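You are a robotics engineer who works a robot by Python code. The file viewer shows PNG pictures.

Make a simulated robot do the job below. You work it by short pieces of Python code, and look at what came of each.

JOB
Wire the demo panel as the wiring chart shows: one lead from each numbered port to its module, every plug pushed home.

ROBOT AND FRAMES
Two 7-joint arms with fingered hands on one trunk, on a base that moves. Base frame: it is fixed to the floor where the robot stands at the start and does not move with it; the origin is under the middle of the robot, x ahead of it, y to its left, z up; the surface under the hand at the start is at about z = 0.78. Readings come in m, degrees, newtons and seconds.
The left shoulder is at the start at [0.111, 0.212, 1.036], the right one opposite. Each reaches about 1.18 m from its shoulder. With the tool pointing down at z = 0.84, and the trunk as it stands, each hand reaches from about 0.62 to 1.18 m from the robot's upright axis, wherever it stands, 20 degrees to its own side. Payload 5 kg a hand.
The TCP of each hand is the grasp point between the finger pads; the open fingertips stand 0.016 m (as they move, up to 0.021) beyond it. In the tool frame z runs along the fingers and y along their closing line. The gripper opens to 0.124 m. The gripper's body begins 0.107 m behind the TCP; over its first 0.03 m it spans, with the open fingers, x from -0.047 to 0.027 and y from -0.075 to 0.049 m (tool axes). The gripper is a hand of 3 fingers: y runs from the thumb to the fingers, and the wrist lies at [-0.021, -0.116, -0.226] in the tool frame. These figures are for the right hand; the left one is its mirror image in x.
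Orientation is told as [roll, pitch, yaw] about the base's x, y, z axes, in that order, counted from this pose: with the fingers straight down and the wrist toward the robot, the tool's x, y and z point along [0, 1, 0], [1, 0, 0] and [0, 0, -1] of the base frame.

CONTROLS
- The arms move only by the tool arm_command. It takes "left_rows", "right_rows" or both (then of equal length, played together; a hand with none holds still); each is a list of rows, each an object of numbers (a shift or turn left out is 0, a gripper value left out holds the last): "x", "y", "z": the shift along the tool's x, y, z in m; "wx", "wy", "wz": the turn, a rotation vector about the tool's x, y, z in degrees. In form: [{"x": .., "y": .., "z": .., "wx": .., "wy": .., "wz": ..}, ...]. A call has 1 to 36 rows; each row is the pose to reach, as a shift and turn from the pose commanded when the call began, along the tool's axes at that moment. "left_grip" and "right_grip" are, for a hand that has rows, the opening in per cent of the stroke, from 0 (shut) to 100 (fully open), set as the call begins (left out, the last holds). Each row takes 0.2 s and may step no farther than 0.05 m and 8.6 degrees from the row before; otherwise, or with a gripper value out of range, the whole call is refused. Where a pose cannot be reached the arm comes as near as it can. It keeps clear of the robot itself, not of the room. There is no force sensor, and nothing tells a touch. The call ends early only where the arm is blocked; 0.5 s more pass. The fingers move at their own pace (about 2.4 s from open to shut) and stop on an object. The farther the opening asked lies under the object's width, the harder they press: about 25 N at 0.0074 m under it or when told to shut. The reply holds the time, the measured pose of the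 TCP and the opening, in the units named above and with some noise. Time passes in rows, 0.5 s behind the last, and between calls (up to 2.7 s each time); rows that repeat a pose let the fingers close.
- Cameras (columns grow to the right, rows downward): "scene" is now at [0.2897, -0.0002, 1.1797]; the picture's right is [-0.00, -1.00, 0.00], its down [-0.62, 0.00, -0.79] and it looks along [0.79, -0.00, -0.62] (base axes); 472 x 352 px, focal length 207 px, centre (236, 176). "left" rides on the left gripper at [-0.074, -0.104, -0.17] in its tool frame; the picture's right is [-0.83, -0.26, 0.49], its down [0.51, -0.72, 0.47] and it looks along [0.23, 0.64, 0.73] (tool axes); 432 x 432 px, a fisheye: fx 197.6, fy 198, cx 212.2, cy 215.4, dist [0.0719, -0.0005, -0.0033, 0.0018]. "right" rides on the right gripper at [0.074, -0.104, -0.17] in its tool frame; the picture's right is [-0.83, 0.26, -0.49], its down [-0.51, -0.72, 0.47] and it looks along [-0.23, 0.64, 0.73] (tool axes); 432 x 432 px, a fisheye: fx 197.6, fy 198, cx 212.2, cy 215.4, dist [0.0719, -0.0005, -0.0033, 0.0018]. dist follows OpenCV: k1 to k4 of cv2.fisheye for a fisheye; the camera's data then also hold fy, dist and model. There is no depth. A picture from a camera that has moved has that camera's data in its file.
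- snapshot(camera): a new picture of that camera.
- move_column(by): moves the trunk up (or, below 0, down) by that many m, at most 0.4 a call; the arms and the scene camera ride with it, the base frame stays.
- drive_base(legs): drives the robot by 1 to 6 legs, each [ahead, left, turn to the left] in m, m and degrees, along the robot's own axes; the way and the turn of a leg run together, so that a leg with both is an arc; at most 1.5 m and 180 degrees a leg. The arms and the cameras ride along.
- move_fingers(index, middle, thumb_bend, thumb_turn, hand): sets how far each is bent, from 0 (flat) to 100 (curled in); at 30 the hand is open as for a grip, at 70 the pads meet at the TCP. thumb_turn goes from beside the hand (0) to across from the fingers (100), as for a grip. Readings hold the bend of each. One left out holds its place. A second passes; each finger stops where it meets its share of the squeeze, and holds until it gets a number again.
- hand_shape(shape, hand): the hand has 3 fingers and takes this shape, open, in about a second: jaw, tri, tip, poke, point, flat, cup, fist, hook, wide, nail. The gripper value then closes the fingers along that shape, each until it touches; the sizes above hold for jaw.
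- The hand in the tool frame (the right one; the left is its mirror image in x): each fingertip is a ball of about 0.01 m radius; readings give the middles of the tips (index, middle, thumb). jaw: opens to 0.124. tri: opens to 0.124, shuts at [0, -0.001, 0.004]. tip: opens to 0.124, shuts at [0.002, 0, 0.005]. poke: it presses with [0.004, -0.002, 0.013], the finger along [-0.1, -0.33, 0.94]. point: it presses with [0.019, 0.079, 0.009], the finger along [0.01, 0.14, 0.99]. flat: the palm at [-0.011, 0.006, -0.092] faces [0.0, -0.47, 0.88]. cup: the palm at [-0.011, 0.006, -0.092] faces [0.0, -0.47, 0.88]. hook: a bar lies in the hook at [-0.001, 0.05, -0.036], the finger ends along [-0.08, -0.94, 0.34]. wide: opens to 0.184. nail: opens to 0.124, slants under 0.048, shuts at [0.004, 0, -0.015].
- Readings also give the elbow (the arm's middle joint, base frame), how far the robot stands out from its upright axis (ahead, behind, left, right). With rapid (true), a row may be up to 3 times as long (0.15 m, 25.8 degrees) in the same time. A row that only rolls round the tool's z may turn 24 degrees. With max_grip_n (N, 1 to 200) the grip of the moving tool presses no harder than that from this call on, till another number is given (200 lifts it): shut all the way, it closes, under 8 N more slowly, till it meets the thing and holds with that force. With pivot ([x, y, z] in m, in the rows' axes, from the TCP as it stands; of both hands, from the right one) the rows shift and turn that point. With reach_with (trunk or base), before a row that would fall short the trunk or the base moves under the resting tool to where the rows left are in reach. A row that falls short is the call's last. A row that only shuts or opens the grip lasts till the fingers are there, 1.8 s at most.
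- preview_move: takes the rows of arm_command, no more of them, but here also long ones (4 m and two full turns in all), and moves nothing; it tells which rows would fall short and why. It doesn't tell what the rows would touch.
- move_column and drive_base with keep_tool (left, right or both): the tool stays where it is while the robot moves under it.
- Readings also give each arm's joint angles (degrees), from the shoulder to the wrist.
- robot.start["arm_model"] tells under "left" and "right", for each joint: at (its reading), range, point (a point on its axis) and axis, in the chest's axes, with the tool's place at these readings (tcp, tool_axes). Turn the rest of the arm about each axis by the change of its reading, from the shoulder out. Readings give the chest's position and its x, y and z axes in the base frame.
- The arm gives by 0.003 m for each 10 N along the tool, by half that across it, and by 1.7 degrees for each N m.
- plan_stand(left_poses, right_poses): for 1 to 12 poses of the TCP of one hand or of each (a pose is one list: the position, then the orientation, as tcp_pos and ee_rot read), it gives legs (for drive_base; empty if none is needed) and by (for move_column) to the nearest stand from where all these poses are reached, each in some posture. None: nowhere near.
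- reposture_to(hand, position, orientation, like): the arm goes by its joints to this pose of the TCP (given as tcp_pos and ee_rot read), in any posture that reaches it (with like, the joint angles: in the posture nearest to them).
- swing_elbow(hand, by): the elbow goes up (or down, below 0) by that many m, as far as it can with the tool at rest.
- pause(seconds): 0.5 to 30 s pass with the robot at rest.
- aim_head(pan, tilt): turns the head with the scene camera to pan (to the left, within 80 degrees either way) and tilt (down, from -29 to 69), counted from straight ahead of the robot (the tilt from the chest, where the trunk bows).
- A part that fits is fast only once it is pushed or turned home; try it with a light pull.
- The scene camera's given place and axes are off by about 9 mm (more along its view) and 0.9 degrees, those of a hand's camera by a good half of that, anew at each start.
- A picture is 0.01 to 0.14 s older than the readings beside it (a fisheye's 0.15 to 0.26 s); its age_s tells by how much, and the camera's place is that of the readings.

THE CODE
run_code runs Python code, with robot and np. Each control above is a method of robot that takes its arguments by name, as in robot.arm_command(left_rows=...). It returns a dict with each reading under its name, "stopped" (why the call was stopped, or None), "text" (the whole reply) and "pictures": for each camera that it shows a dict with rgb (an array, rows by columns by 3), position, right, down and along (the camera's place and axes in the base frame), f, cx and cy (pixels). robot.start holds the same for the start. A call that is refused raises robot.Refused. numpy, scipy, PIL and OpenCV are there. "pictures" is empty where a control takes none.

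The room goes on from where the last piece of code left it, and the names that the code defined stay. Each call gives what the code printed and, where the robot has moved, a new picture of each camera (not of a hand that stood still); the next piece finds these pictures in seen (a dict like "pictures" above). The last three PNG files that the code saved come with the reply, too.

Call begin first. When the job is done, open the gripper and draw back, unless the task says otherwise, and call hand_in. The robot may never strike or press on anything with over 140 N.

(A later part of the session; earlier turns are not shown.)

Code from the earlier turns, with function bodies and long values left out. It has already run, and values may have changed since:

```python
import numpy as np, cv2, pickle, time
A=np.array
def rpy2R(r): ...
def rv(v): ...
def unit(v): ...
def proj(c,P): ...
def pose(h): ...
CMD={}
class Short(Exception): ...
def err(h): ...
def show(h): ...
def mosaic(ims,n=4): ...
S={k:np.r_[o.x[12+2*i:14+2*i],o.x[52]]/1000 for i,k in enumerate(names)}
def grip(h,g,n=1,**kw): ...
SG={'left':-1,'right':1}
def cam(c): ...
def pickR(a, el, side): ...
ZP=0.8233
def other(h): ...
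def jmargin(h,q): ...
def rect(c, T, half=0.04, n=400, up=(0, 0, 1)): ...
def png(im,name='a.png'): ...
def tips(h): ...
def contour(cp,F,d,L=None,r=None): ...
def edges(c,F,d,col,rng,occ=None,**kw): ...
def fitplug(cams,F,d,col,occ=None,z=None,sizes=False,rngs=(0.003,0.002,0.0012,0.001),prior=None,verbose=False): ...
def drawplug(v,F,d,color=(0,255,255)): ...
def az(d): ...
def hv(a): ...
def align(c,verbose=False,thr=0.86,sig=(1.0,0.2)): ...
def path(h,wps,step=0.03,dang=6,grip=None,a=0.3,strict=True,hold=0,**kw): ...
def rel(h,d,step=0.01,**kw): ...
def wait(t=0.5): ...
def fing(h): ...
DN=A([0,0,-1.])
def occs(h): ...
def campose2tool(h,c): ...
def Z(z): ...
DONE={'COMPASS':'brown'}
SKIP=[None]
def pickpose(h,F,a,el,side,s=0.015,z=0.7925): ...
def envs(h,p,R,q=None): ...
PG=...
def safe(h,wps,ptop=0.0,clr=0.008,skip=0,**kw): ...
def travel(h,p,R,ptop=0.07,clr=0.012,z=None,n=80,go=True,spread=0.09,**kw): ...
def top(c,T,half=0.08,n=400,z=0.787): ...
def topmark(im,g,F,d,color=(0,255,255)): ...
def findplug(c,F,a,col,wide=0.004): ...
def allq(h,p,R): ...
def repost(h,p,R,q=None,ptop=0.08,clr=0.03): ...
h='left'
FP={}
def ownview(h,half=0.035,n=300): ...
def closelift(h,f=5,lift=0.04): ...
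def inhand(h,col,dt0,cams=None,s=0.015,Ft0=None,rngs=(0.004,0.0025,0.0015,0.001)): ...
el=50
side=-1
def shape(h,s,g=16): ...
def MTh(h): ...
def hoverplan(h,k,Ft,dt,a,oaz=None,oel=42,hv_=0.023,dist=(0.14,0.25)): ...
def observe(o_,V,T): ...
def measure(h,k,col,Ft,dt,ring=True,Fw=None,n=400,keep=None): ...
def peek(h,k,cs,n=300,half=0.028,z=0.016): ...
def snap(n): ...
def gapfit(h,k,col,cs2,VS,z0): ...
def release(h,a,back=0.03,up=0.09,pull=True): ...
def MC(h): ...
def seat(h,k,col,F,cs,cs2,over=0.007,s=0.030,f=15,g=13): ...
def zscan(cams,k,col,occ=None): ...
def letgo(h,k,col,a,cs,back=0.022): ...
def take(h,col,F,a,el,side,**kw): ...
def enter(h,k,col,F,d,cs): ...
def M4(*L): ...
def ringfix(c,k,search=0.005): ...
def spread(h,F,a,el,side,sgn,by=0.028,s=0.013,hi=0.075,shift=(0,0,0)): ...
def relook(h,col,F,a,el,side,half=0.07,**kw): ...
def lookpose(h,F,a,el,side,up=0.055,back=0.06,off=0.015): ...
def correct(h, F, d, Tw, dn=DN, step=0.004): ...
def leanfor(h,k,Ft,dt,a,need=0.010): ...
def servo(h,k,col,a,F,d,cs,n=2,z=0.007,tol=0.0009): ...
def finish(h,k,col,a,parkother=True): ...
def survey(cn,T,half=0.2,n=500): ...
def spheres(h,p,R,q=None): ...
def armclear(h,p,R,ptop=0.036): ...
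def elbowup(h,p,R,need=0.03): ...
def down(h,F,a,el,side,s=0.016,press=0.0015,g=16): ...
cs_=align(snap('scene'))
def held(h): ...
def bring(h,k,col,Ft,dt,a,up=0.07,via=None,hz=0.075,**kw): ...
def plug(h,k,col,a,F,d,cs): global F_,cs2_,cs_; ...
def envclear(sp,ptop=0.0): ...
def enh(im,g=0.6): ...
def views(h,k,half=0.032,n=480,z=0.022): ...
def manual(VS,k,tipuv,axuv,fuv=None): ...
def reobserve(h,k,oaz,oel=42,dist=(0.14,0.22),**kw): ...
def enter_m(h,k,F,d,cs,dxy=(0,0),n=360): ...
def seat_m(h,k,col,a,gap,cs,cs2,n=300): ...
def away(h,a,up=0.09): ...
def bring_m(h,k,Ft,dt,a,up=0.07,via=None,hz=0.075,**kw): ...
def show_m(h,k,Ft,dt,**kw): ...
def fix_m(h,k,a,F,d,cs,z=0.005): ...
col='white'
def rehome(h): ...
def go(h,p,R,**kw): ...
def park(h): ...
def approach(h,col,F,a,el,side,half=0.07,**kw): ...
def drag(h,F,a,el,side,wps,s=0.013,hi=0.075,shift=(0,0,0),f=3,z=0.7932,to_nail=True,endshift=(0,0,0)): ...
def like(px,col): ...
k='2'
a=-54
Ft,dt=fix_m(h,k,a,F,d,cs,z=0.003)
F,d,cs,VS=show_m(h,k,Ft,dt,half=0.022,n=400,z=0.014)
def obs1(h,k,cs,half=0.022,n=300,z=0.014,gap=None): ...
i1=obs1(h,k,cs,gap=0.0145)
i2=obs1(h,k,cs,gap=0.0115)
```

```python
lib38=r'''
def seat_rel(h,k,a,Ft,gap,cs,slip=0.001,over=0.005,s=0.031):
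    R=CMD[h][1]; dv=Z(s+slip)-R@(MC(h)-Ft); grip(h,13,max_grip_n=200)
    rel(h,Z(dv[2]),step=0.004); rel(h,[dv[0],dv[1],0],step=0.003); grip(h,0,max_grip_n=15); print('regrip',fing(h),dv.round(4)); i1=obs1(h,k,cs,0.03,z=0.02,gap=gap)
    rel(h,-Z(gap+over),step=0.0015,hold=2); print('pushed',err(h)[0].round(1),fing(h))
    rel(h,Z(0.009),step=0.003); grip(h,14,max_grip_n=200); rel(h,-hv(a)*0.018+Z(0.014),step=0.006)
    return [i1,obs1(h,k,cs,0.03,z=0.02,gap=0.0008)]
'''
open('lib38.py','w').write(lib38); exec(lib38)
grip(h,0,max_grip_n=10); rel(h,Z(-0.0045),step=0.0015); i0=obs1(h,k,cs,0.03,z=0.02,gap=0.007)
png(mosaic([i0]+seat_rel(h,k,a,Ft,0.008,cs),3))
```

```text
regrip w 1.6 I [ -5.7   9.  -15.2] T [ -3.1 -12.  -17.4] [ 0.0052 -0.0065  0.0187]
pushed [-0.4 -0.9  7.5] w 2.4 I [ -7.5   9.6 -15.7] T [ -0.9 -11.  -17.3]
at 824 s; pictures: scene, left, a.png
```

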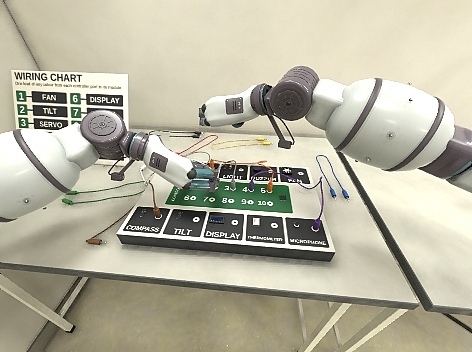

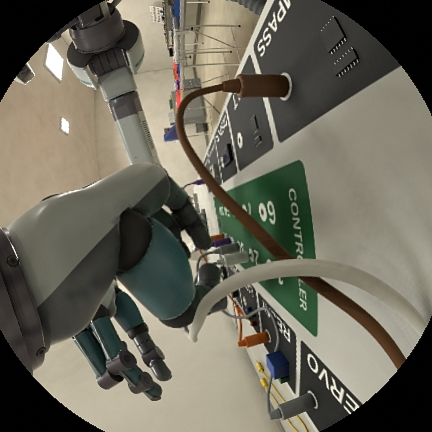

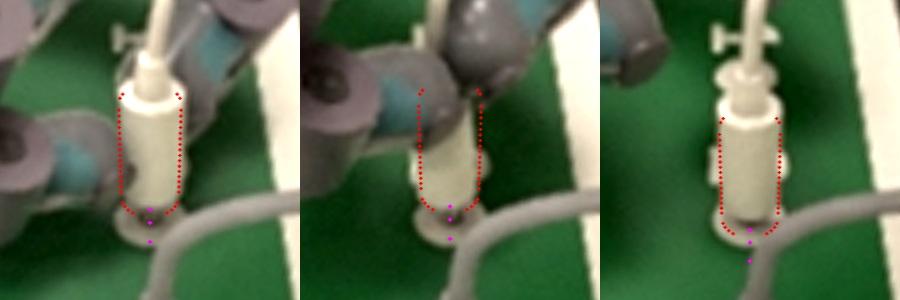

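```python
lib39=r'''
def reseat(h,k,a,gap,cs,steep=10,over=0.008,s=0.030,f=15):
    wait(0.5); c=cam(snap(h)); ca=align(c); off=ca['position']-c['position'] if ca['al'][0]>=10 else np.zeros(3); print('offset',off.round(4),ca['al'][0])
    p,R=CMD[h]; pm,Rm=pose(h); m=p+R@MC(h); R2=rv(np.cross(Z(1),hv(a))*steep)@R; corr=off+(pm-p) if off.any() else off
    path(h,[(m-R2@MC(h),R2)],dang=4,a=0); tgt=S[k]+Z(gap+s)-corr
    path(h,[(tgt-hv(a)*0.012+Z(0.002)-R2@MC(h),R2),(tgt-R2@MC(h),R2)],step=0.004,a=0)
    grip(h,0,max_grip_n=f); print('regrip',fing(h),((tips(h)[[0,2]].mean(0)-S[k])*1000).round(1)); ims=[obs1(h,k,cs,0.03,z=0.02,gap=gap)]
    for dz in (gap+over-0.004,0.004):
        rel(h,-Z(dz),step=0.0015,hold=2); print('pushed',err(h)[0].round(1),fing(h),((tips(h)[[0,2]].mean(0)-S[k])*1000).round(1)); ims.append(obs1(h,k,cs,0.03,z=0.02,gap=0.0008))
    rel(h,Z(over+0.003),step=0.003); grip(h,14,max_grip_n=200); rel(h,-hv(a)*0.018+Z(0.014),step=0.006)
    return ims+[obs1(h,k,cs,0.03,z=0.02,gap=0.0008)]
'''
open('lib39.py','w').write(lib39); exec(lib39)
M4(reseat(h,k,a,0.0055,cs))
```

```text
offset [0.0029 0.0005 0.001 ] 32
regrip w 2.6 I [ -6.    7.8 -14.3] T [ -2.  -16.9 -15.6] [-1.9  1.4 34.9]
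pushed [ 0.6 -0.4  5. ] w 0.4 I [ -6.    7.8 -14.3] T [ -0.8 -16.6 -16.5] [-0.6  0.4 30.8]
pushed [-1.1  0.5  7.6] w 0.5 I [ -6.    7.8 -14.3] T [ -0.1 -15.5 -16.1] [-2.5  0.6 29.6]
at 842 s; pictures: scene, left, a.png
```

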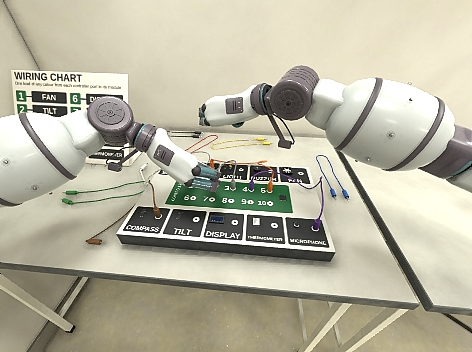

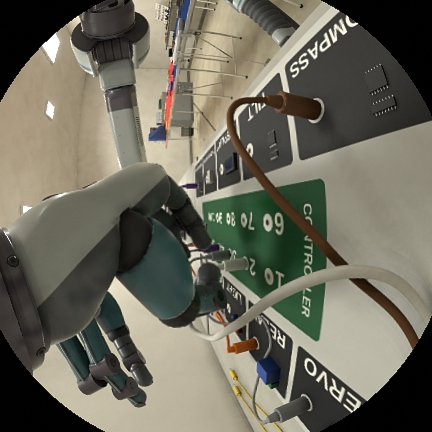

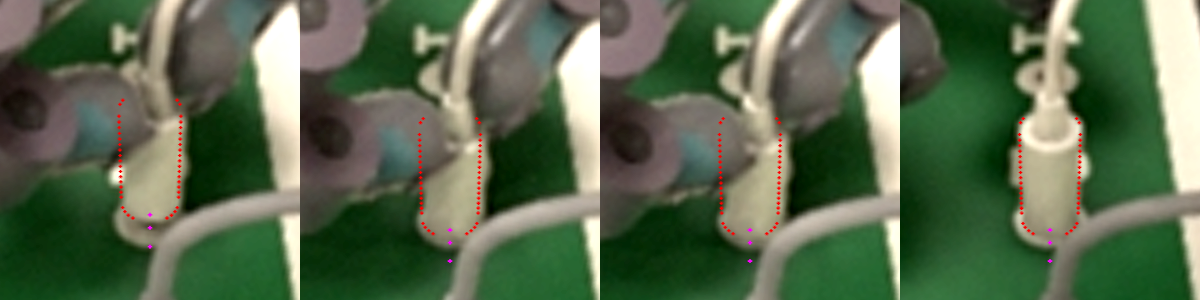

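```python
finish(h,k,col,a)
go(h,A([0.84,0.0,1.0]),pickR(-90,65,-1)); png(survey('left',(0.82,-0.1),0.32,760))
```

```text
at 859 s; pictures: scene, right, left, a.png
```

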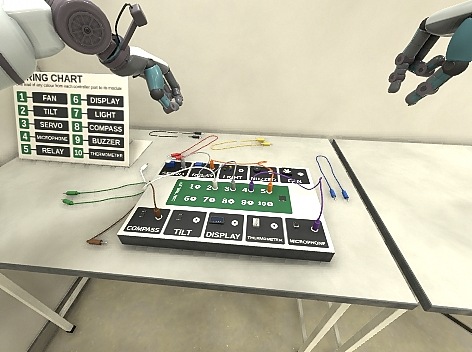

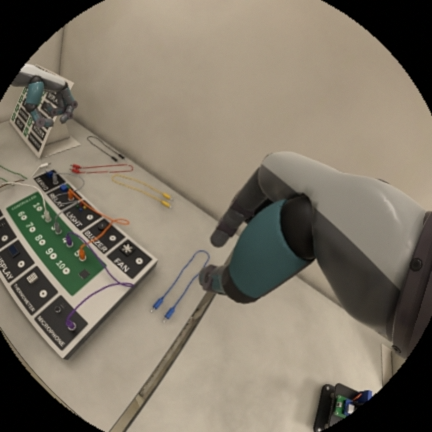

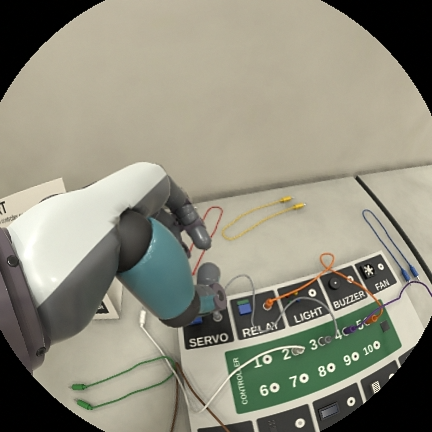

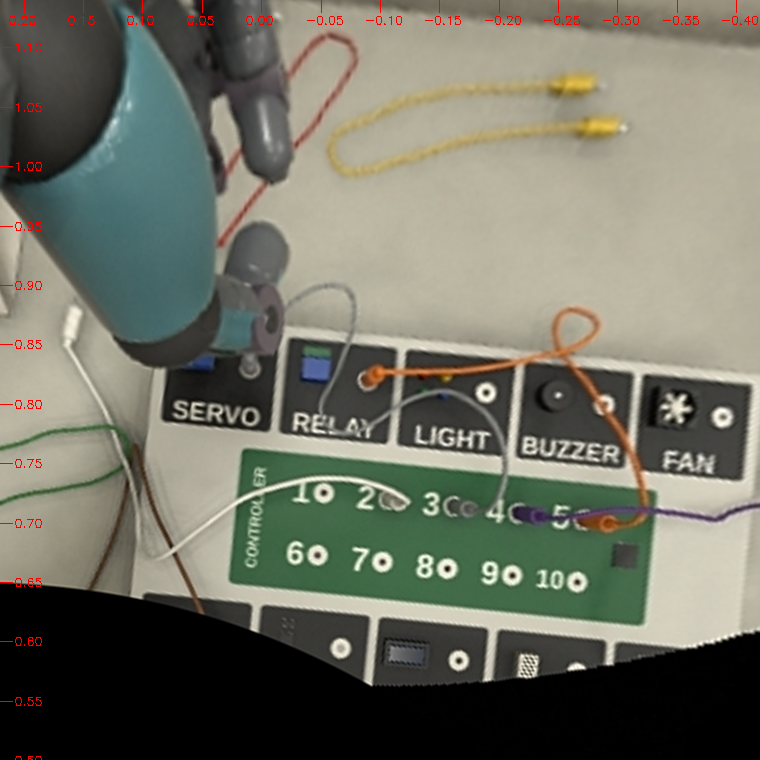

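```python
col='yellow'
F,a,im0,info=approach(h,col,(1.032,-0.297),-90,el,side,off=-0.015)
assert info[0][0]>34
ims=drag(h,F,a,55,-1,[((0.965,-0.305),-90)],shift=(-0.05,0,0))
F,a,im,info=relook(h,col,(0.965,-0.305),-90,el,side); M4([im0],ims,[im])
```

```text
yellow [ 1.0311 -0.296   0.787 ] -92.2 [(44, 44, 0.3)]
drag grip [-0.7  0.1  1.4] w 0.4 I [-3.  10.   6.3] T [ -1.1 -11.    4. ] [0.7938 0.7946]
drag end [0.2 1.1 1.8] w 0.5 I [-3.  10.   6.3] T [ -0.9 -11.    2.4]
yellow [ 0.9664 -0.3034  0.787 ] -98.3 [(44, 44, 0.26)]
at 886 s; pictures: scene, left, a.png
```

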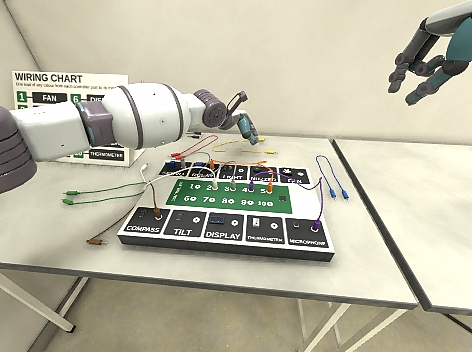

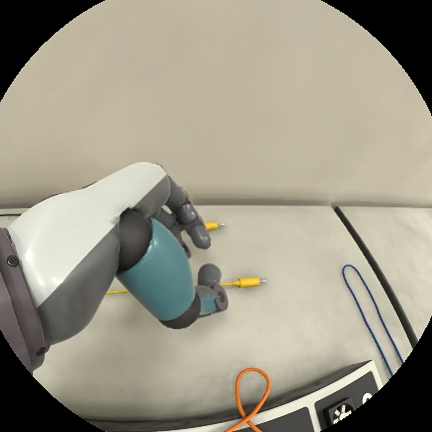

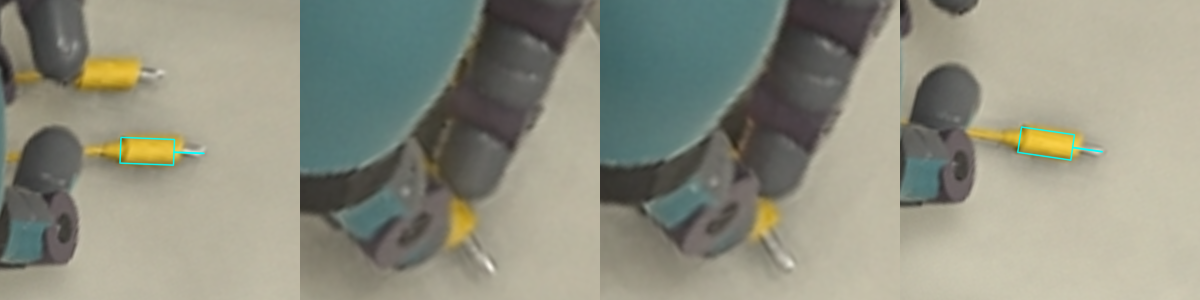

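```python
lib40=r'''
def bring(h,k,col,Ft,dt,a,up=0.07,via=None,hz=0.075,slide=None,**kw):
    dt=unit(dt+A([SG[h]*0.06,0,-0.08]))   # the plug tends to turn a few degrees in the pinch
    p,R,V=hoverplan(h,k,Ft,dt,a,**kw)
    if not V: raise Short('no observer pose')
    if up: rel(h,Z(up),step=0.015)
    for w in (via or []): travel(h,w[0],pose(h)[1] if w[1] is None else (R if isinstance(w[1],str) else w[1]),ptop=0.05,step=0.02)
    o=A(slide if slide is not None else [0,0,0.])
    travel(h,p+Z(hz)+o,R,ptop=0.05,step=0.02)
    if not held(h): raise Short('plug lost')
    elbowup(h,p-Z(0.015),R,0.02)
    safe(h,[(p+Z(0.02 if slide is None else 0.004)+o,R)],step=0.012,clr=0.003)
    observe(other(h),V,S[k]); path(h,[(p,R)],step=0.008)
    return (Ft,dt)+measure(h,k,col,Ft,dt,n=300)
'''
open('lib40.py','w').write(lib40); exec(lib40)
Ft,dt,ims=take(h,col,F,a,el,side)
k='1'; a=-54
Ft,dt,F,d,cs,VS=bring(h,k,col,Ft,dt,a,up=0.1,via=[(A([0.82,-0.12,0.96]),None),(A([0.645,-0.02,0.95]),pickR(-125,70,-1))],oaz=-102,oel=42); M4(ims,VS)
```

```text
elbow 1.049 -> 1.089 (clear was 0.029) None
down [ 0.2  0.1 -0.4] w 20.0 I [ -5.2  20.3 -14.8] T [ -2.9 -20.8 -16.1] [0.7914 0.7911] elbow z 1.0392
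shut [ 0.2  0.3 -0.2] w 5.8 I [ -5.8  10.8 -15.6] T [ -2.2 -14.9 -17. ] [0.7927 0.7915]
lift w 5.8 I [ -5.8  10.8 -15.6] T [ -2.2 -14.9 -17. ]
inhand [-11.9  -1.   -1.6] [-0.764 -0.098  0.637] ang 50.4 s 15.2 [(22, 22, 0.3)]
home clearance {'table': 40, 'wall': 363, 'panel': -2, 'chart': 157, 'posts': 20, 'toy': 720} q [ 137.   57. -111.  103.  -16.   47.   28.]
observer az -97 el 47 d 0.208
F [ 0.4 -0.2 22.3] tip [ 0.5 -1.8  8.4] d [ 0.01  -0.117 -0.993] [(20, 20, 0.32), (29, 32, 0.24)] [(34, (0.95, 0.2, -0.2)), (23, (0.48, 1.0, 0.2))]
at 917 s; pictures: scene, right, left, a.png
```

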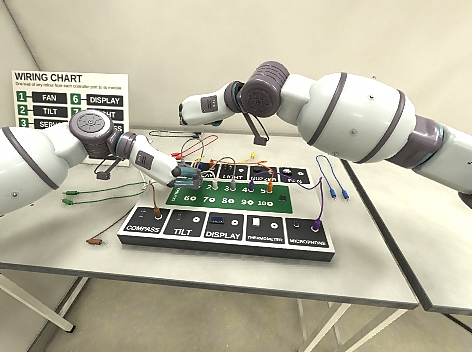

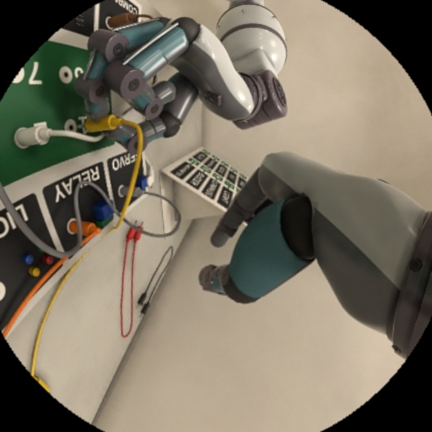

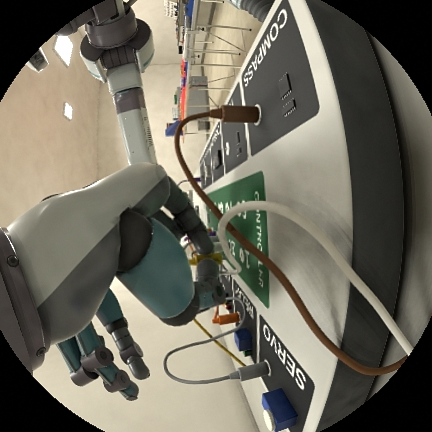

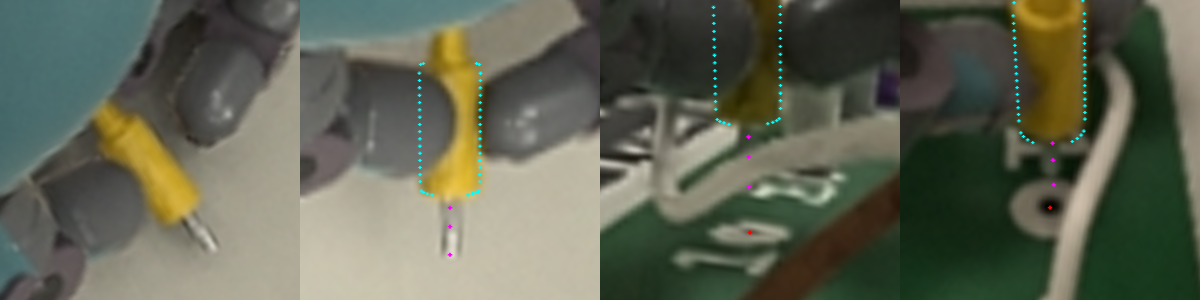

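```python
lib41=r'''
def gapfit(h,k,col,cs2,VS,z0):
    best=None
    for z in z0:
        def pr(F,d):
            t=F+d*(F[2]-ZP)/-d[2]; return np.tile(np.r_[(t-S[k])[:2]/0.003,d[:2]/0.12],4)
        F,d,info=fitplug(cs2,S[k]+Z(z),DN,col,occ=occs(h),prior=pr,rngs=(0.002,0.0015,0.001)); sc=0
        for c in cs2:
            e,nn,s_,w=edges(c,F,d,col,0.001,occs(h)); r=((proj(c,contour(c['position'],F,d)[0])-e)*nn).sum(1); sc+=(w[32:]*(abs(r[32:])<0.6)).sum()+0.2*(w[:32]*(abs(r[:32])<0.6)).sum()
        if best is None or sc>best[0]: best=(sc,F,d,info)
    sc,F,d,info=best; print('gap',((F-S[k])*1000).round(1),d.round(2),round(sc,1),[i[0] for i in info])
    for v in VS: drawplug(v,F,d)
    return F,d
def plug(h,k,col,a,F,d,cs,n=2):
    global cs_,cs2_,F_,d_
    F,d,cs,VS=servo(h,k,col,a,F,d,cs,n=n,z=0.005); cs_=cs; F_,d_=F,d
    dxy=S[k]-(F+d*0.014); dxy[2]=0
    if np.linalg.norm(dxy)>0.002: M4(VS); raise Short('not centred')
    rel(h,dxy*0.7-Z(F[2]-ZP-0.0155),step=0.003); rel(h,-Z(0.005),step=0.0015)
    cs2,VS2=peek(h,k,cs); F,d=gapfit(h,k,col,cs2,VS2,(0.0105,0.012,0.014)); cs2_=cs2; F_,d_=F,d
    if F[2]-ZP>0.0128: M4(VS,VS2); raise Short('pin may have missed')
    home(h,k,col,a,F,cs)
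def home(h,k,col,a,F,cs):
    global cs2_,F_
    grip(h,0,max_grip_n=10); rel(h,-Z(F[2]-ZP-0.006),step=0.0015)
    cs2,VS2=peek(h,k,cs); F,d=gapfit(h,k,col,cs2,VS2,(0.006,0.008,0.011)); cs2_=cs2; F_=F
    if F[2]-ZP>0.0105: M4(VS2); raise Short('pin not in')
    pt,Rt=campose2tool(h,cs2[0]); m=pt+Rt@MC(h); gap=F[2]-ZP; dv=S[k]+Z(gap+0.030)-m
    grip(h,13,max_grip_n=200); rel(h,Z(dv[2]),step=0.004); rel(h,[dv[0],dv[1],0],step=0.003); grip(h,0,max_grip_n=15); print('regrip',fing(h),dv.round(4))
    rel(h,-Z(gap+0.006),step=0.0015,hold=2); print('pushed',err(h)[0].round(1),fing(h),((tips(h)[[0,2]].mean(0)-S[k])*1000).round(1))
    rel(h,Z(0.010),step=0.003); grip(h,14,max_grip_n=200); rel(h,-hv(a)*0.018+Z(0.014),step=0.006)
    cs4,VS=peek(h,k,cs); print('final gap',zscan(cs4,k,col,occs(h)))
    for v in VS: drawplug(v,S[k]+Z(0.0008),DN)
    M4(VS2,VS)
'''
open('lib41.py','w').write(lib41); exec(lib41)
plug(h,k,col,a,F,d,cs)
```

```text
in-hand 50.6 lean 0
F [ 0.9  0.9 18.2] tip [0.7 1.2 4.2] d [-0.01   0.019 -1.   ] [(18, 18, 0.28), (28, 31, 0.22)] [(38, (0.62, 0.2, 0.0)), (19, (0.42, 1.2, 0.2))]
in-hand 51.7 lean 0
F [ 0.4  0.6 18.8] tip [0.5 1.3 4.9] d [ 0.007  0.052 -0.999] [(17, 17, 0.29), (30, 31, 0.32)] [(37, (0.55, 0.2, 0.2)), (19, (0.42, 1.4, 0.2))]
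gap [ 0.7 -2.1 12. ] [ 0.    0.06 -1.  ] 20.0 [17, 30]
gap [ 0.8 -1.3  9.7] [-0.    0.13 -0.99] 16.3 [16, 30]
regrip w 3.6 I [ -5.9  10.1 -15.5] T [ -3.6 -14.1 -16.4] [ 0.0041 -0.0035  0.0177]
pushed [0.  1.7 6.4] w 2.3 I [ -7.2  10.9 -12.9] T [ -0.4 -13.2 -15.8] [-0.1  0.7 29.1]
final gap [1.3, 0.7]
at 940 s; pictures: scene, left, a.png
```

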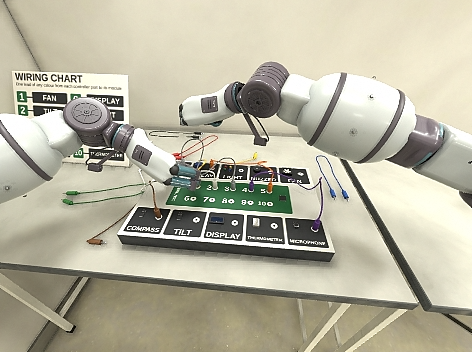

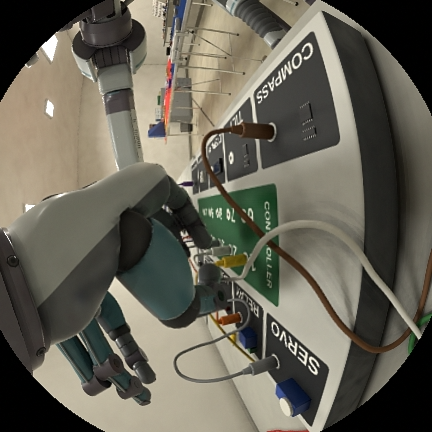

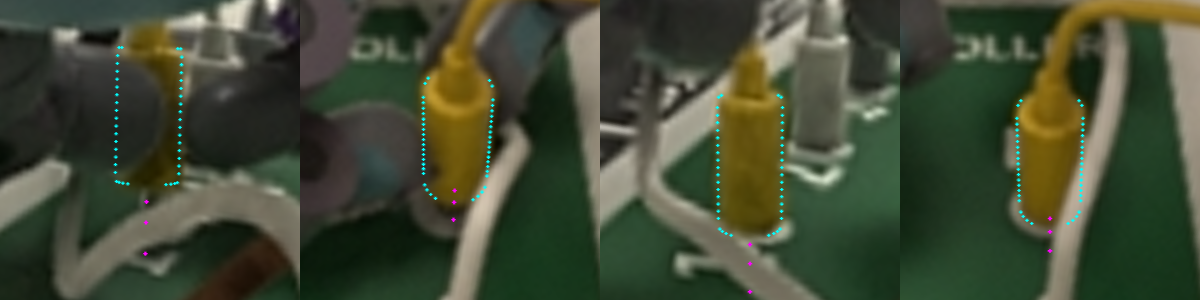

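```python
cs4,_=peek(h,k,cs_)
VS=[rect(c,S['2']+Z(0.014),0.024,360) for c in cs4]
for v in VS: v['rgb']=enh(v['rgb'],0.8); drawplug(v,S['2']+Z(0.0008),DN,(255,0,0))
png(mosaic([v['rgb'] for v in VS],2))
```

```text
at 941 s; pictures: scene, a.png
```

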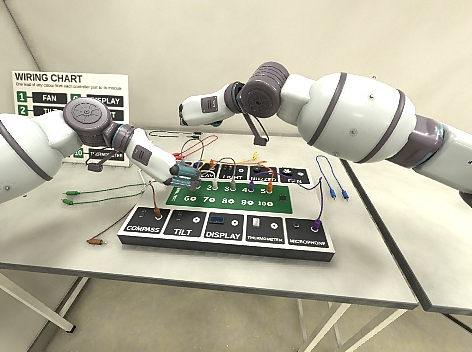

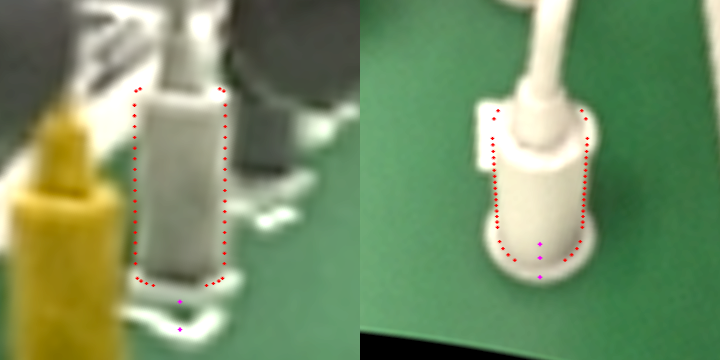

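```python
finish(h,k,col,a)
go(h,A([0.90,-0.08,0.98]),pickR(-90,60,-1)); png(survey('left',(0.92,-0.2),0.22,500))
```

```text
at 958 s; pictures: scene, right, left, a.png
```

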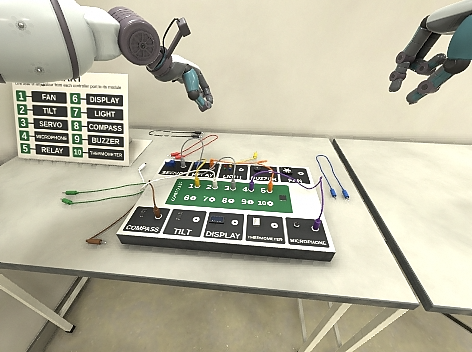

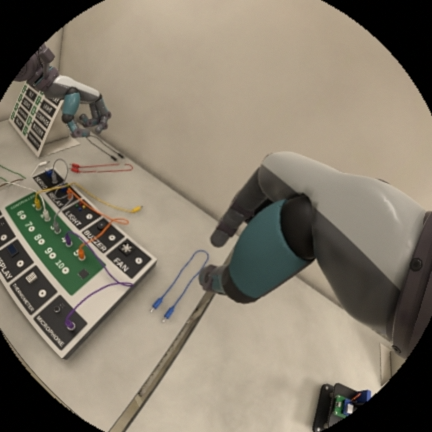

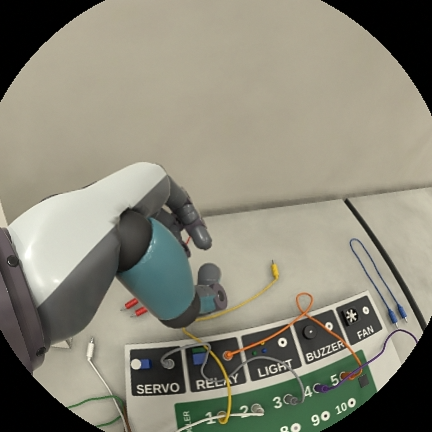

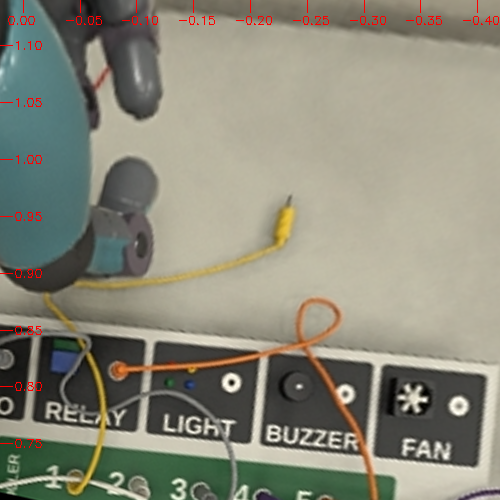

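```python
p,R=pickpose(h,(0.957,-0.232,0.787),-8,el,side)
for q in allq(h,p,R)[:3]: print(q.round(0),envs(h,p,R,q))
F,a,im,info=approach(h,col,(0.957,-0.232),-8,el,side,back=0.04,up=0.07); show(h); png(im)
```

```text
[ 131.    3. -110.   73.   51.  -94.  171.] {'table': 1, 'wall': 157, 'panel': 12, 'chart': 256, 'posts': 24, 'toy': 427}
[  97.   -1.  -58.   73.   -6. -108.  136.] {'table': -44, 'wall': 157, 'panel': -52, 'chart': 214, 'posts': -26, 'toy': 427}
[ 117.    6.  -89.   74.   30. -103.  159.] {'table': 1, 'wall': 157, 'panel': 12, 'chart': 234, 'posts': 18, 'toy': 427}
yellow [ 0.9535 -0.2326  0.787 ] -14.7 [(35, 35, 0.22)]
left [0.9135, -0.2098, 0.847] [-39.9, -0.1, 81.8] w 0.017 q [137.6, 7.9, -109.4, 84.4, 55.4, -98.0, 172.5] elb [0.5762, 0.0921, 1.1261] chest [0.0901, -0.149, 1.068]
at 964 s; pictures: scene, left, a.png
```

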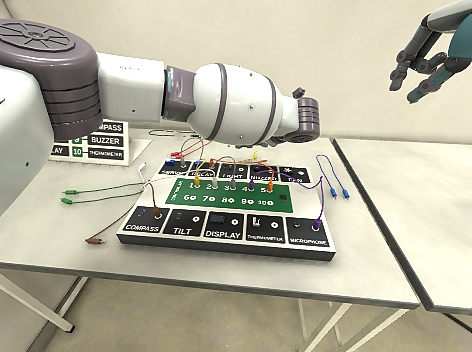

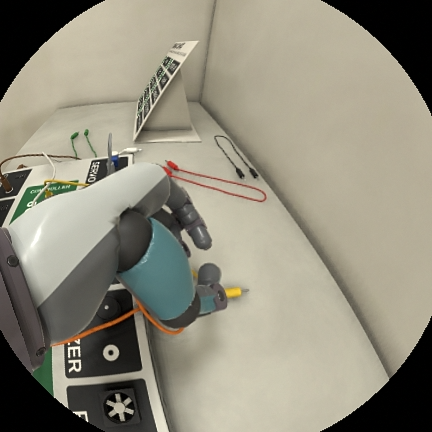

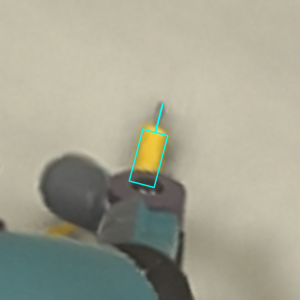

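```python
ims=drag(h,F+hv(a)*0.001,a-5,65,-1,[((0.955,-0.25),-70)],hi=0.09)
F,a,im,info=relook(h,col,(0.955,-0.25),-65,el,side)
assert info[0][0]>36
Ft,dt,ims2=take(h,col,F,a,el,side); M4([ims[1],im],ims2)
```

```text
drag grip [0.5 0.4 0.7] w 1.3 I [-3.1  8.7  6.4] T [ -0.3 -13.9   4.1] [0.7926 0.7935]
drag end [1.6 0.8 3.4] w 1.1 I [-3.2  8.8  4.9] T [  0.1 -12.5   2.5]
yellow [ 0.9529 -0.2482  0.787 ] -68.0 [(44, 44, 0.27)]
down [-1.3 -0.6  1.6] w 21.1 I [ -5.2  20.6 -14. ] T [ -3.1 -20.6 -17.3] [0.7928 0.7941] elbow z 1.0517
shut [-1.1 -0.5  1.9] w 4.7 I [ -6.   10.4 -14. ] T [ -2.3 -15.7 -17. ] [0.7937 0.7937]
lift w 4.2 I [ -6.   10.4 -14. ] T [ -2.7 -15.1 -16.2]
inhand [-12.9  -1.8  -0.4] [-0.784 -0.072  0.617] ang 51.9 s 15.7 [(21, 21, 0.34)]
at 997 s; pictures: scene, left, a.png
```

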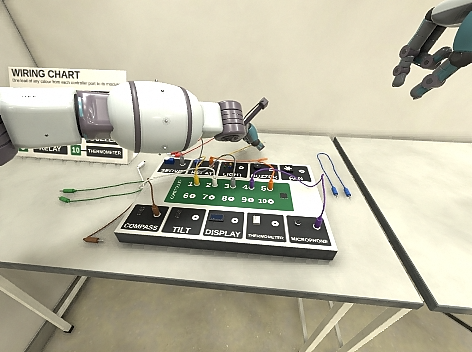

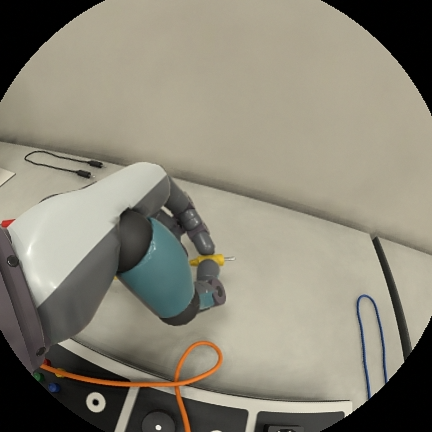

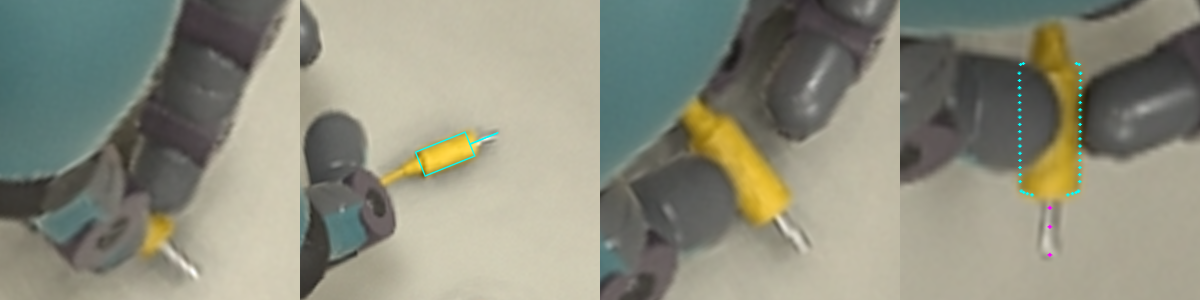

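```python
k='FAN'; a=-62
Ft,dt,F,d,cs,VS=bring(h,k,col,Ft,dt,a,up=0.06,via=[(A([0.86,-0.25,0.92]),pickR(-115,60,-1))],hz=0.06,oaz=-112,oel=40); png(mosaic([v['rgb'] for v in VS],2))
```

```text
home clearance {'table': 42, 'wall': 263, 'panel': 1, 'chart': 171, 'posts': 1, 'toy': 421} q [ 139.   21. -114.   85.   -1.   40.   22.]
elbow 0.930 -> 1.020 (clear was -0.020) None
observer az -133 el 42 d 0.166
F [ 0.7  3.1 22.7] tip [0.1 3.4 8.7] d [-0.046  0.021 -0.999] [(19, 20, 0.23), (24, 28, 0.28)] [(29, (0.52, -5.0, 4.6)), (6, (0.97, 0.0, 0.0))]
at 1014 s; pictures: scene, right, left, a.png
```

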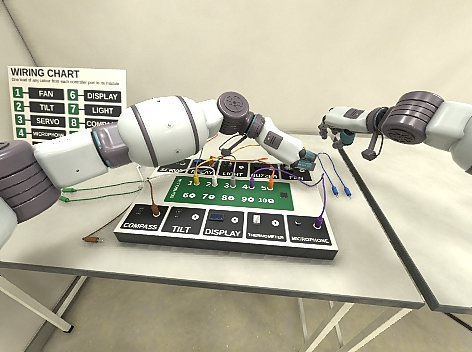

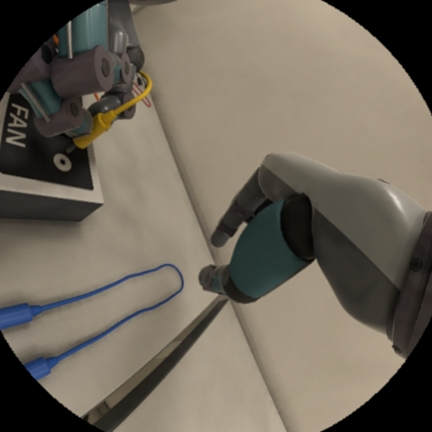

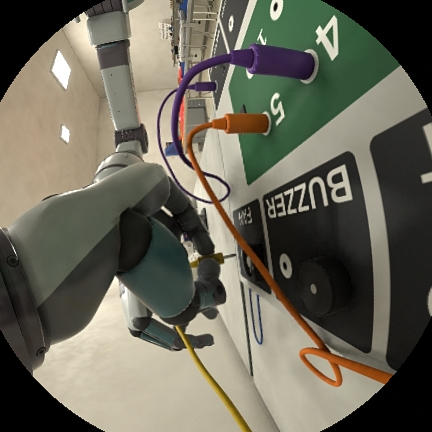

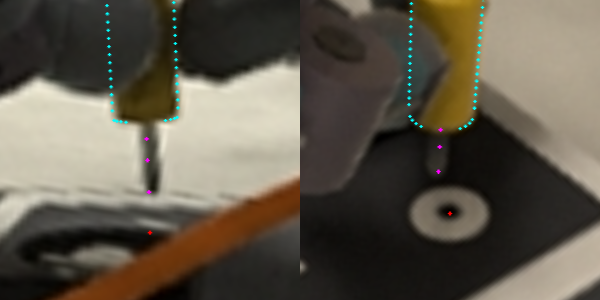

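```python
plug(h,k,col,a,F,d,cs)
```

```text
in-hand 60.1 lean 1
F [ 0.1 -0.9 18.5] tip [ 0.3 -0.5  4.5] d [ 0.011  0.027 -1.   ] [(19, 19, 0.25), (23, 27, 0.22)] [(26, (0.31, 1.2, 2.4)), (4, (0.93, 0.0, 0.0))]
gap [ 0.2 -1.1 12.3] [ 0.01  0.04 -1.  ] 15.5 [18, 24]
gap [ 0.5 -0.8  7.6] [ 0.04  0.05 -1.  ] 15.1 [14, 28]
regrip w 3.6 I [ -5.9  10.5 -15. ] T [ -2.6 -13.  -16.4] [ 0.0037 -0.0053  0.0157]
pushed [0.1 0.5 7.1] w 2.5 I [ -6.   10.1 -14.9] T [ -1.1 -12.6 -16.8] [-1.3 -0.5 30.5]
final gap [0.0, 1.0]
at 1032 s; pictures: scene, left, a.png
```

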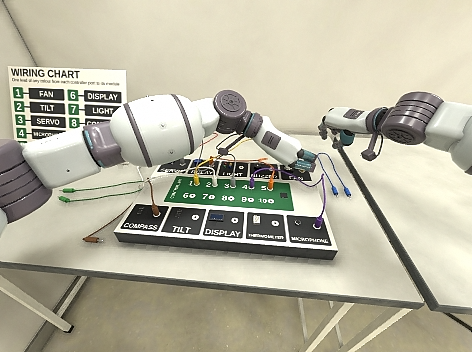

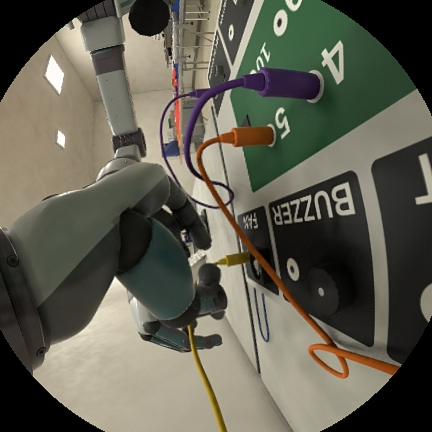

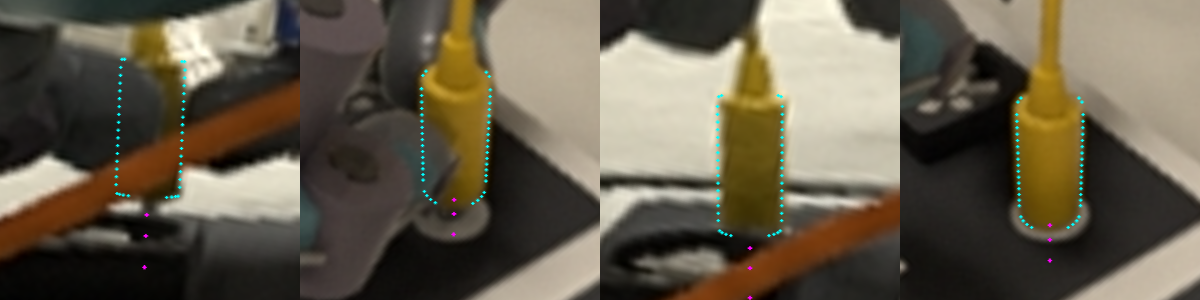

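```python
rel(h,A([-0.015,0.005,0.012]),step=0.006); rel(h,A([-0.035,0.005,0.025]),step=0.008); wait(0.5)
c=cam(snap('right')); png(rect(c,S[k]+A([-0.02,0.02,0.05]),0.1,400)['rgb'])
```

```text
at 1035 s; pictures: scene, left, a.png
```

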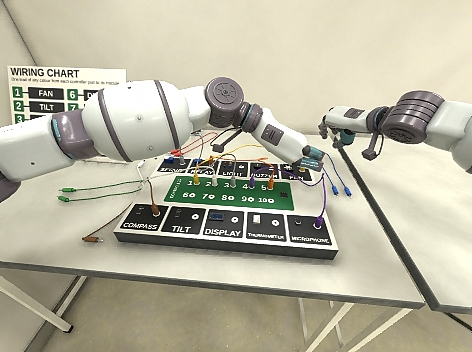

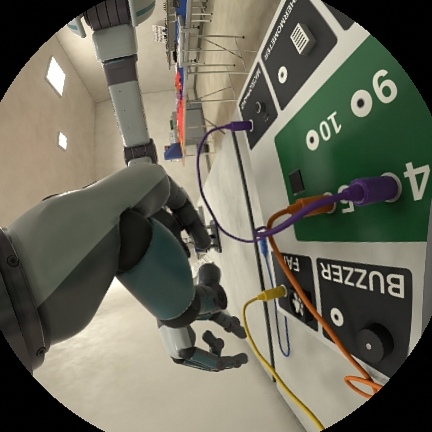

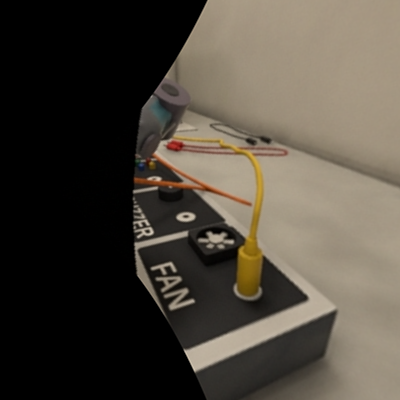

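```python
DONE[k]=col; SKIP[0]=None; rel(h,A([-0.01,0,0.08]),step=0.015)
p,R=pose('right'); safe('right',[(p+A([0,-0.02,0.1]),R)]); park('right'); pickle.dump(DONE,open('done.pkl','wb'))
def ck(h,F,a,el,side):
    p,R=pickpose(h,np.r_[F,0.787],a,el,side); o=[]
    for q in allq(h,p,R):
        e=envs(h,p,R,q); e.pop('table'); kk=min(e,key=e.get); o.append((int(jmargin(h,q)),e[kk],kk,q.round().astype(int).tolist()))
    o.sort(key=lambda t:-min(t[0],15)-min(t[1],20)); print(F,a,el,side,o[:2])
for F,a,e_ in [((0.716,-0.478),178,90),((0.716,-0.478),178,70),((0.716,-0.478),178,110),((0.716,-0.441),178,90),((0.62,-0.475),-110,70),((0.62,-0.475),-110,50)]: ck(h,F,a,e_,-1)
ck('right',(0.716,-0.478),178,80,1); ck('right',(0.62,-0.475),-110,80,1); ck('right',(0.70,-0.47),130,50,1)
```

```text
(0.716, -0.478) 178 90 -1 [(19, 43, 'panel', [143, -3, -120, 73, 142, -35, -42]), (24, 33, 'posts', [117, 2, -81, 73, 92, -61, -25])]
(0.716, -0.478) 178 70 -1 [(18, 30, 'posts', [115, -4, -78, 56, 108, -73, -31]), (18, 26, 'posts', [115, -4, -76, 56, 107, -73, -31])]
(0.716, -0.478) 178 110 -1 [(28, 44, 'panel', [119, 5, -87, 86, 70, -52, -14]), (27, 44, 'panel', [127, 5, -96, 86, 76, -44, -11])]
(0.716, -0.441) 178 90 -1 [(23, 9, 'panel', [144, 1, -120, 77, 141, -34, -43]), (28, 9, 'panel', [117, 6, -81, 77, 93, -61, -25])]
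(0.62, -0.475) -110 70 -1 [(33, 42, 'panel', [120, 10, -92, 108, 46, -66, 93]), (25, -4, 'panel', [109, 9, -81, 108, -138, 75, -96])]
(0.62, -0.475) -110 50 -1 [(33, 5, 'posts', [112, 17, -88, 110, 41, -50, 99]), (1, 5, 'posts', [166, -13, -145, 110, 160, 26, 40])]
(0.716, -0.478) 178 80 1 [(12, 27, 'toy', [151, 53, -134, 86, -31, 65, 101]), (27, 5, 'toy', [102, 57, -60, 86, 113, -87, -59])]
(0.62, -0.475) -110 80 1 [(19, 24, 'toy', [146, 50, -123, 98, -52, 96, 63]), (0, 49, 'panel', [159, -23, 144, 98, -146, -81, 164])]
(0.7, -0.47) 130 50 1 [(37, -7, 'toy', [94, 67, -60, 90, 126, -66, -17]), (35, -9, 'toy', [98, 68, -65, 90, 128, -65, -19])]
at 1040 s; pictures: scene, right, left
```

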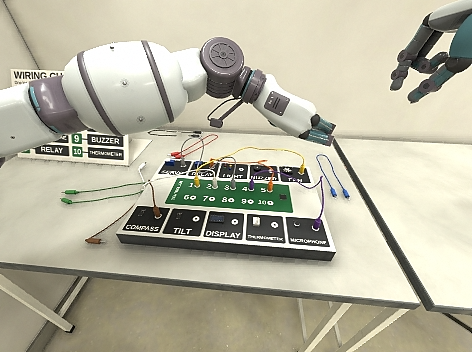

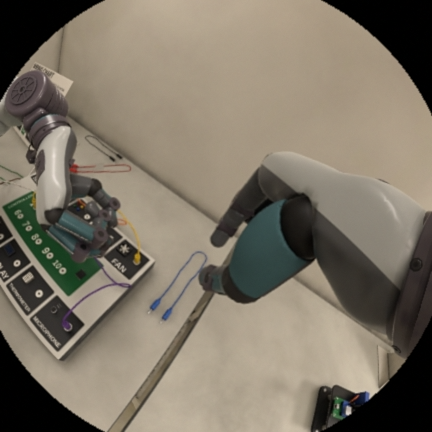

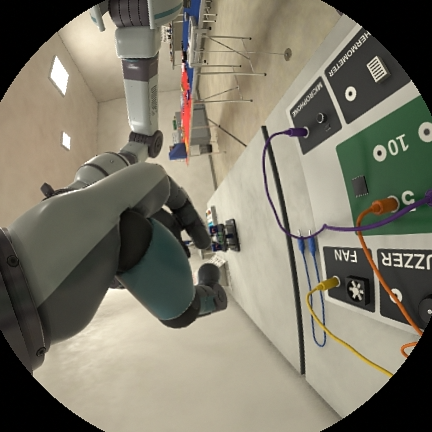

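```python
col='blue'
PK2=(A([0.72,-0.62,1.18]),rpy2R([0,-20,-10])); travel('right',*PK2)
go(h,A([0.75,-0.47,0.93]),pickR(178,85,-1)); wait(0.7); c=cam(snap(h)); im0,g=top(c,(0.70,-0.45),0.08,300)
for i,(x,y,a_) in enumerate(PG['blue']):
    F,d,info=findplug(c,(x,y),a_,col); print(F,round(az(d),1),info); topmark(im0,g,F,d); FP[col,i]=(F,az(d))
assert info[0][0]>30
F,a=FP[col,1]; a=a%360
ims=drag(h,F,a,85,-1,[((0.68,-0.472),205),((0.655,-0.478),260)],hi=0.1,shift=(0,-0.02,0),endshift=(0,-0.01,0.02))
F,a,im,info=relook(h,col,(0.655,-0.478),-100,el,side,back=0.02,up=0.075,off=0.035); M4([im0],ims,[im])
```

```text
[ 0.7208 -0.4429  0.787 ] 173.6 [(43, 43, 0.15)]
[ 0.7158 -0.4782  0.787 ] 175.5 [(44, 44, 0.17)]
drag grip [1.3 0.9 1. ] w 1.7 I [-3.5  9.9  4.4] T [ -0.1 -11.4   2.6] [0.794  0.7955]
drag end [ 1.2 -0.1  4.2] w 0.2 I [-2.4  8.8  5.6] T [ 2.3 -8.   3.2]
blue [ 0.6652 -0.4798  0.787 ] -82.6 [(16, 16, 0.18)]
at 1072 s; pictures: scene, right, left, a.png
```

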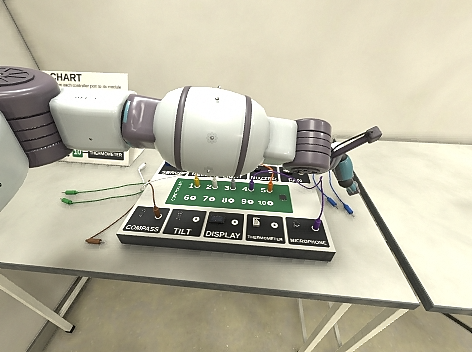

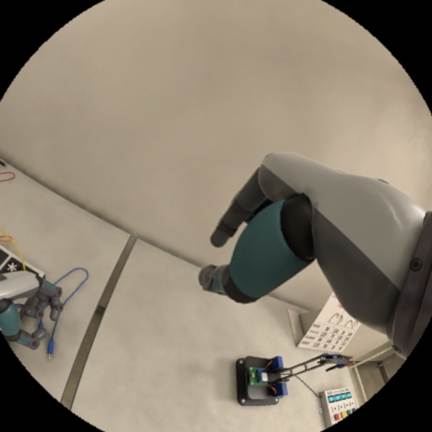

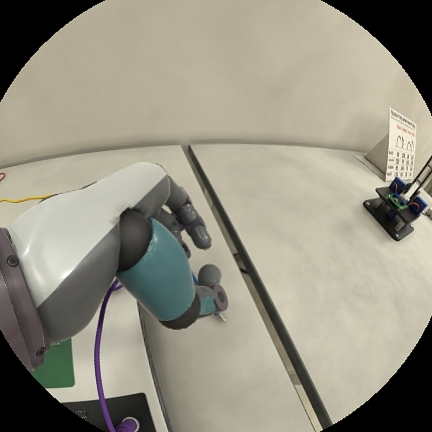

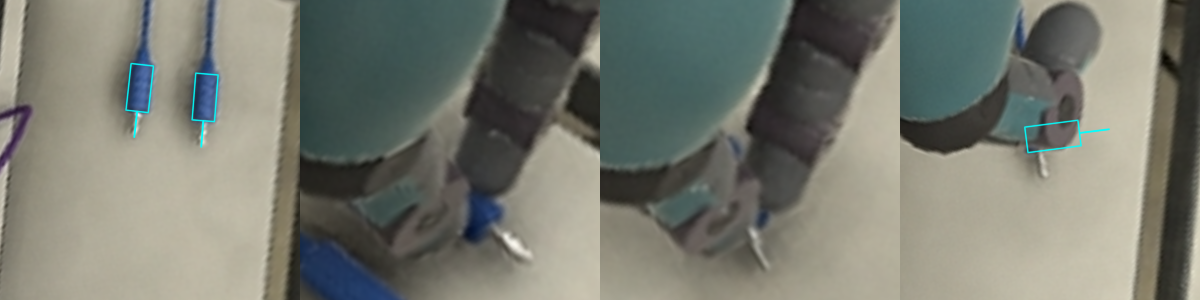

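```python
for e_ in(50,55,90): ck(h,(0.662,-0.462),-170,e_,-1)
ck(h,(0.662,-0.462),-155,52,-1)
go(h,A([0.72,-0.47,0.90]),pickR(-165,80,-1)); wait(0.7); c=cam(snap(h)); im0,g=top(c,(0.69,-0.45),0.08,300)
F,d,info=findplug(c,(0.662,-0.462),-170,col,0.006); a=az(d); print(F,a,info); topmark(im0,g,F,d); png(im0); show(h)
```

```text
(0.662, -0.462) -170 50 -1 [(26, 8, 'posts', [115, 4, -86, 67, 125, -64, -16]), (26, 4, 'posts', [113, 3, -81, 67, 120, -66, -14])]
(0.662, -0.462) -170 55 -1 [(27, 18, 'posts', [118, 5, -88, 70, 124, -60, -15]), (27, 11, 'posts', [113, 4, -81, 70, 116, -64, -13])]
(0.662, -0.462) -170 90 -1 [(26, 31, 'panel', [142, 3, -114, 90, 106, -30, 0]), (30, 31, 'panel', [117, 7, -83, 90, 78, -58, 1])]
(0.662, -0.462) -155 52 -1 [(33, 14, 'panel', [119, 10, -91, 80, 119, -47, 2]), (32, 9, 'posts', [112, 10, -81, 80, 108, -53, 6])]
[ 0.6578 -0.4612  0.787 ] -170.5618621979704 [(44, 44, 0.14)]
left [0.7217, -0.4704, 0.8981] [-10.0, 0.0, -75.1] w 0.0173 q [135.9, 5.0, -93.7, 77.7, 110.9, -52.3, -3.9] elb [0.5792, 0.0693, 1.1195] chest [0.0907, -0.1485, 1.0672]
at 1075 s; pictures: scene, left, a.png
```

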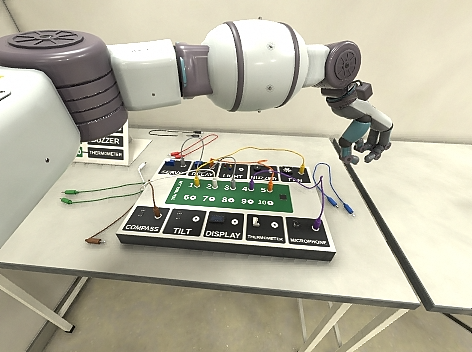

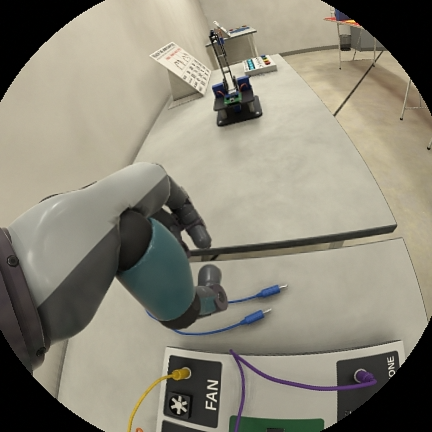

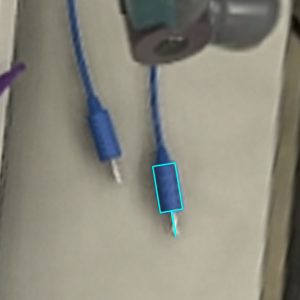

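```python
a=a%360
ims=drag(h,F,a,80,-1,[((0.645,-0.475),195),((0.625,-0.478),200)],hi=0.1,endshift=(0.03,0,0.0),f=4,z=0.7925)
F,a,im,info=relook(h,col,(0.625,-0.478),-160,65,side,back=0.04,up=0.07,off=0.01); M4(ims,[im])
```

```text
drag grip [-0.7  0.8  0.6] w 6.6 I [-2.3 12.3  5.9] T [ -0.7 -13.3   2.4] [0.7915 0.7946]
drag end [1.  0.9 0.4] w 5.9 I [-2.3 12.3  5.9] T [ -0.7 -13.3   2.4]
blue [ 0.6253 -0.4744  0.787 ] -168.7 [(44, 44, 0.18)]
at 1097 s; pictures: scene, left, a.png
```

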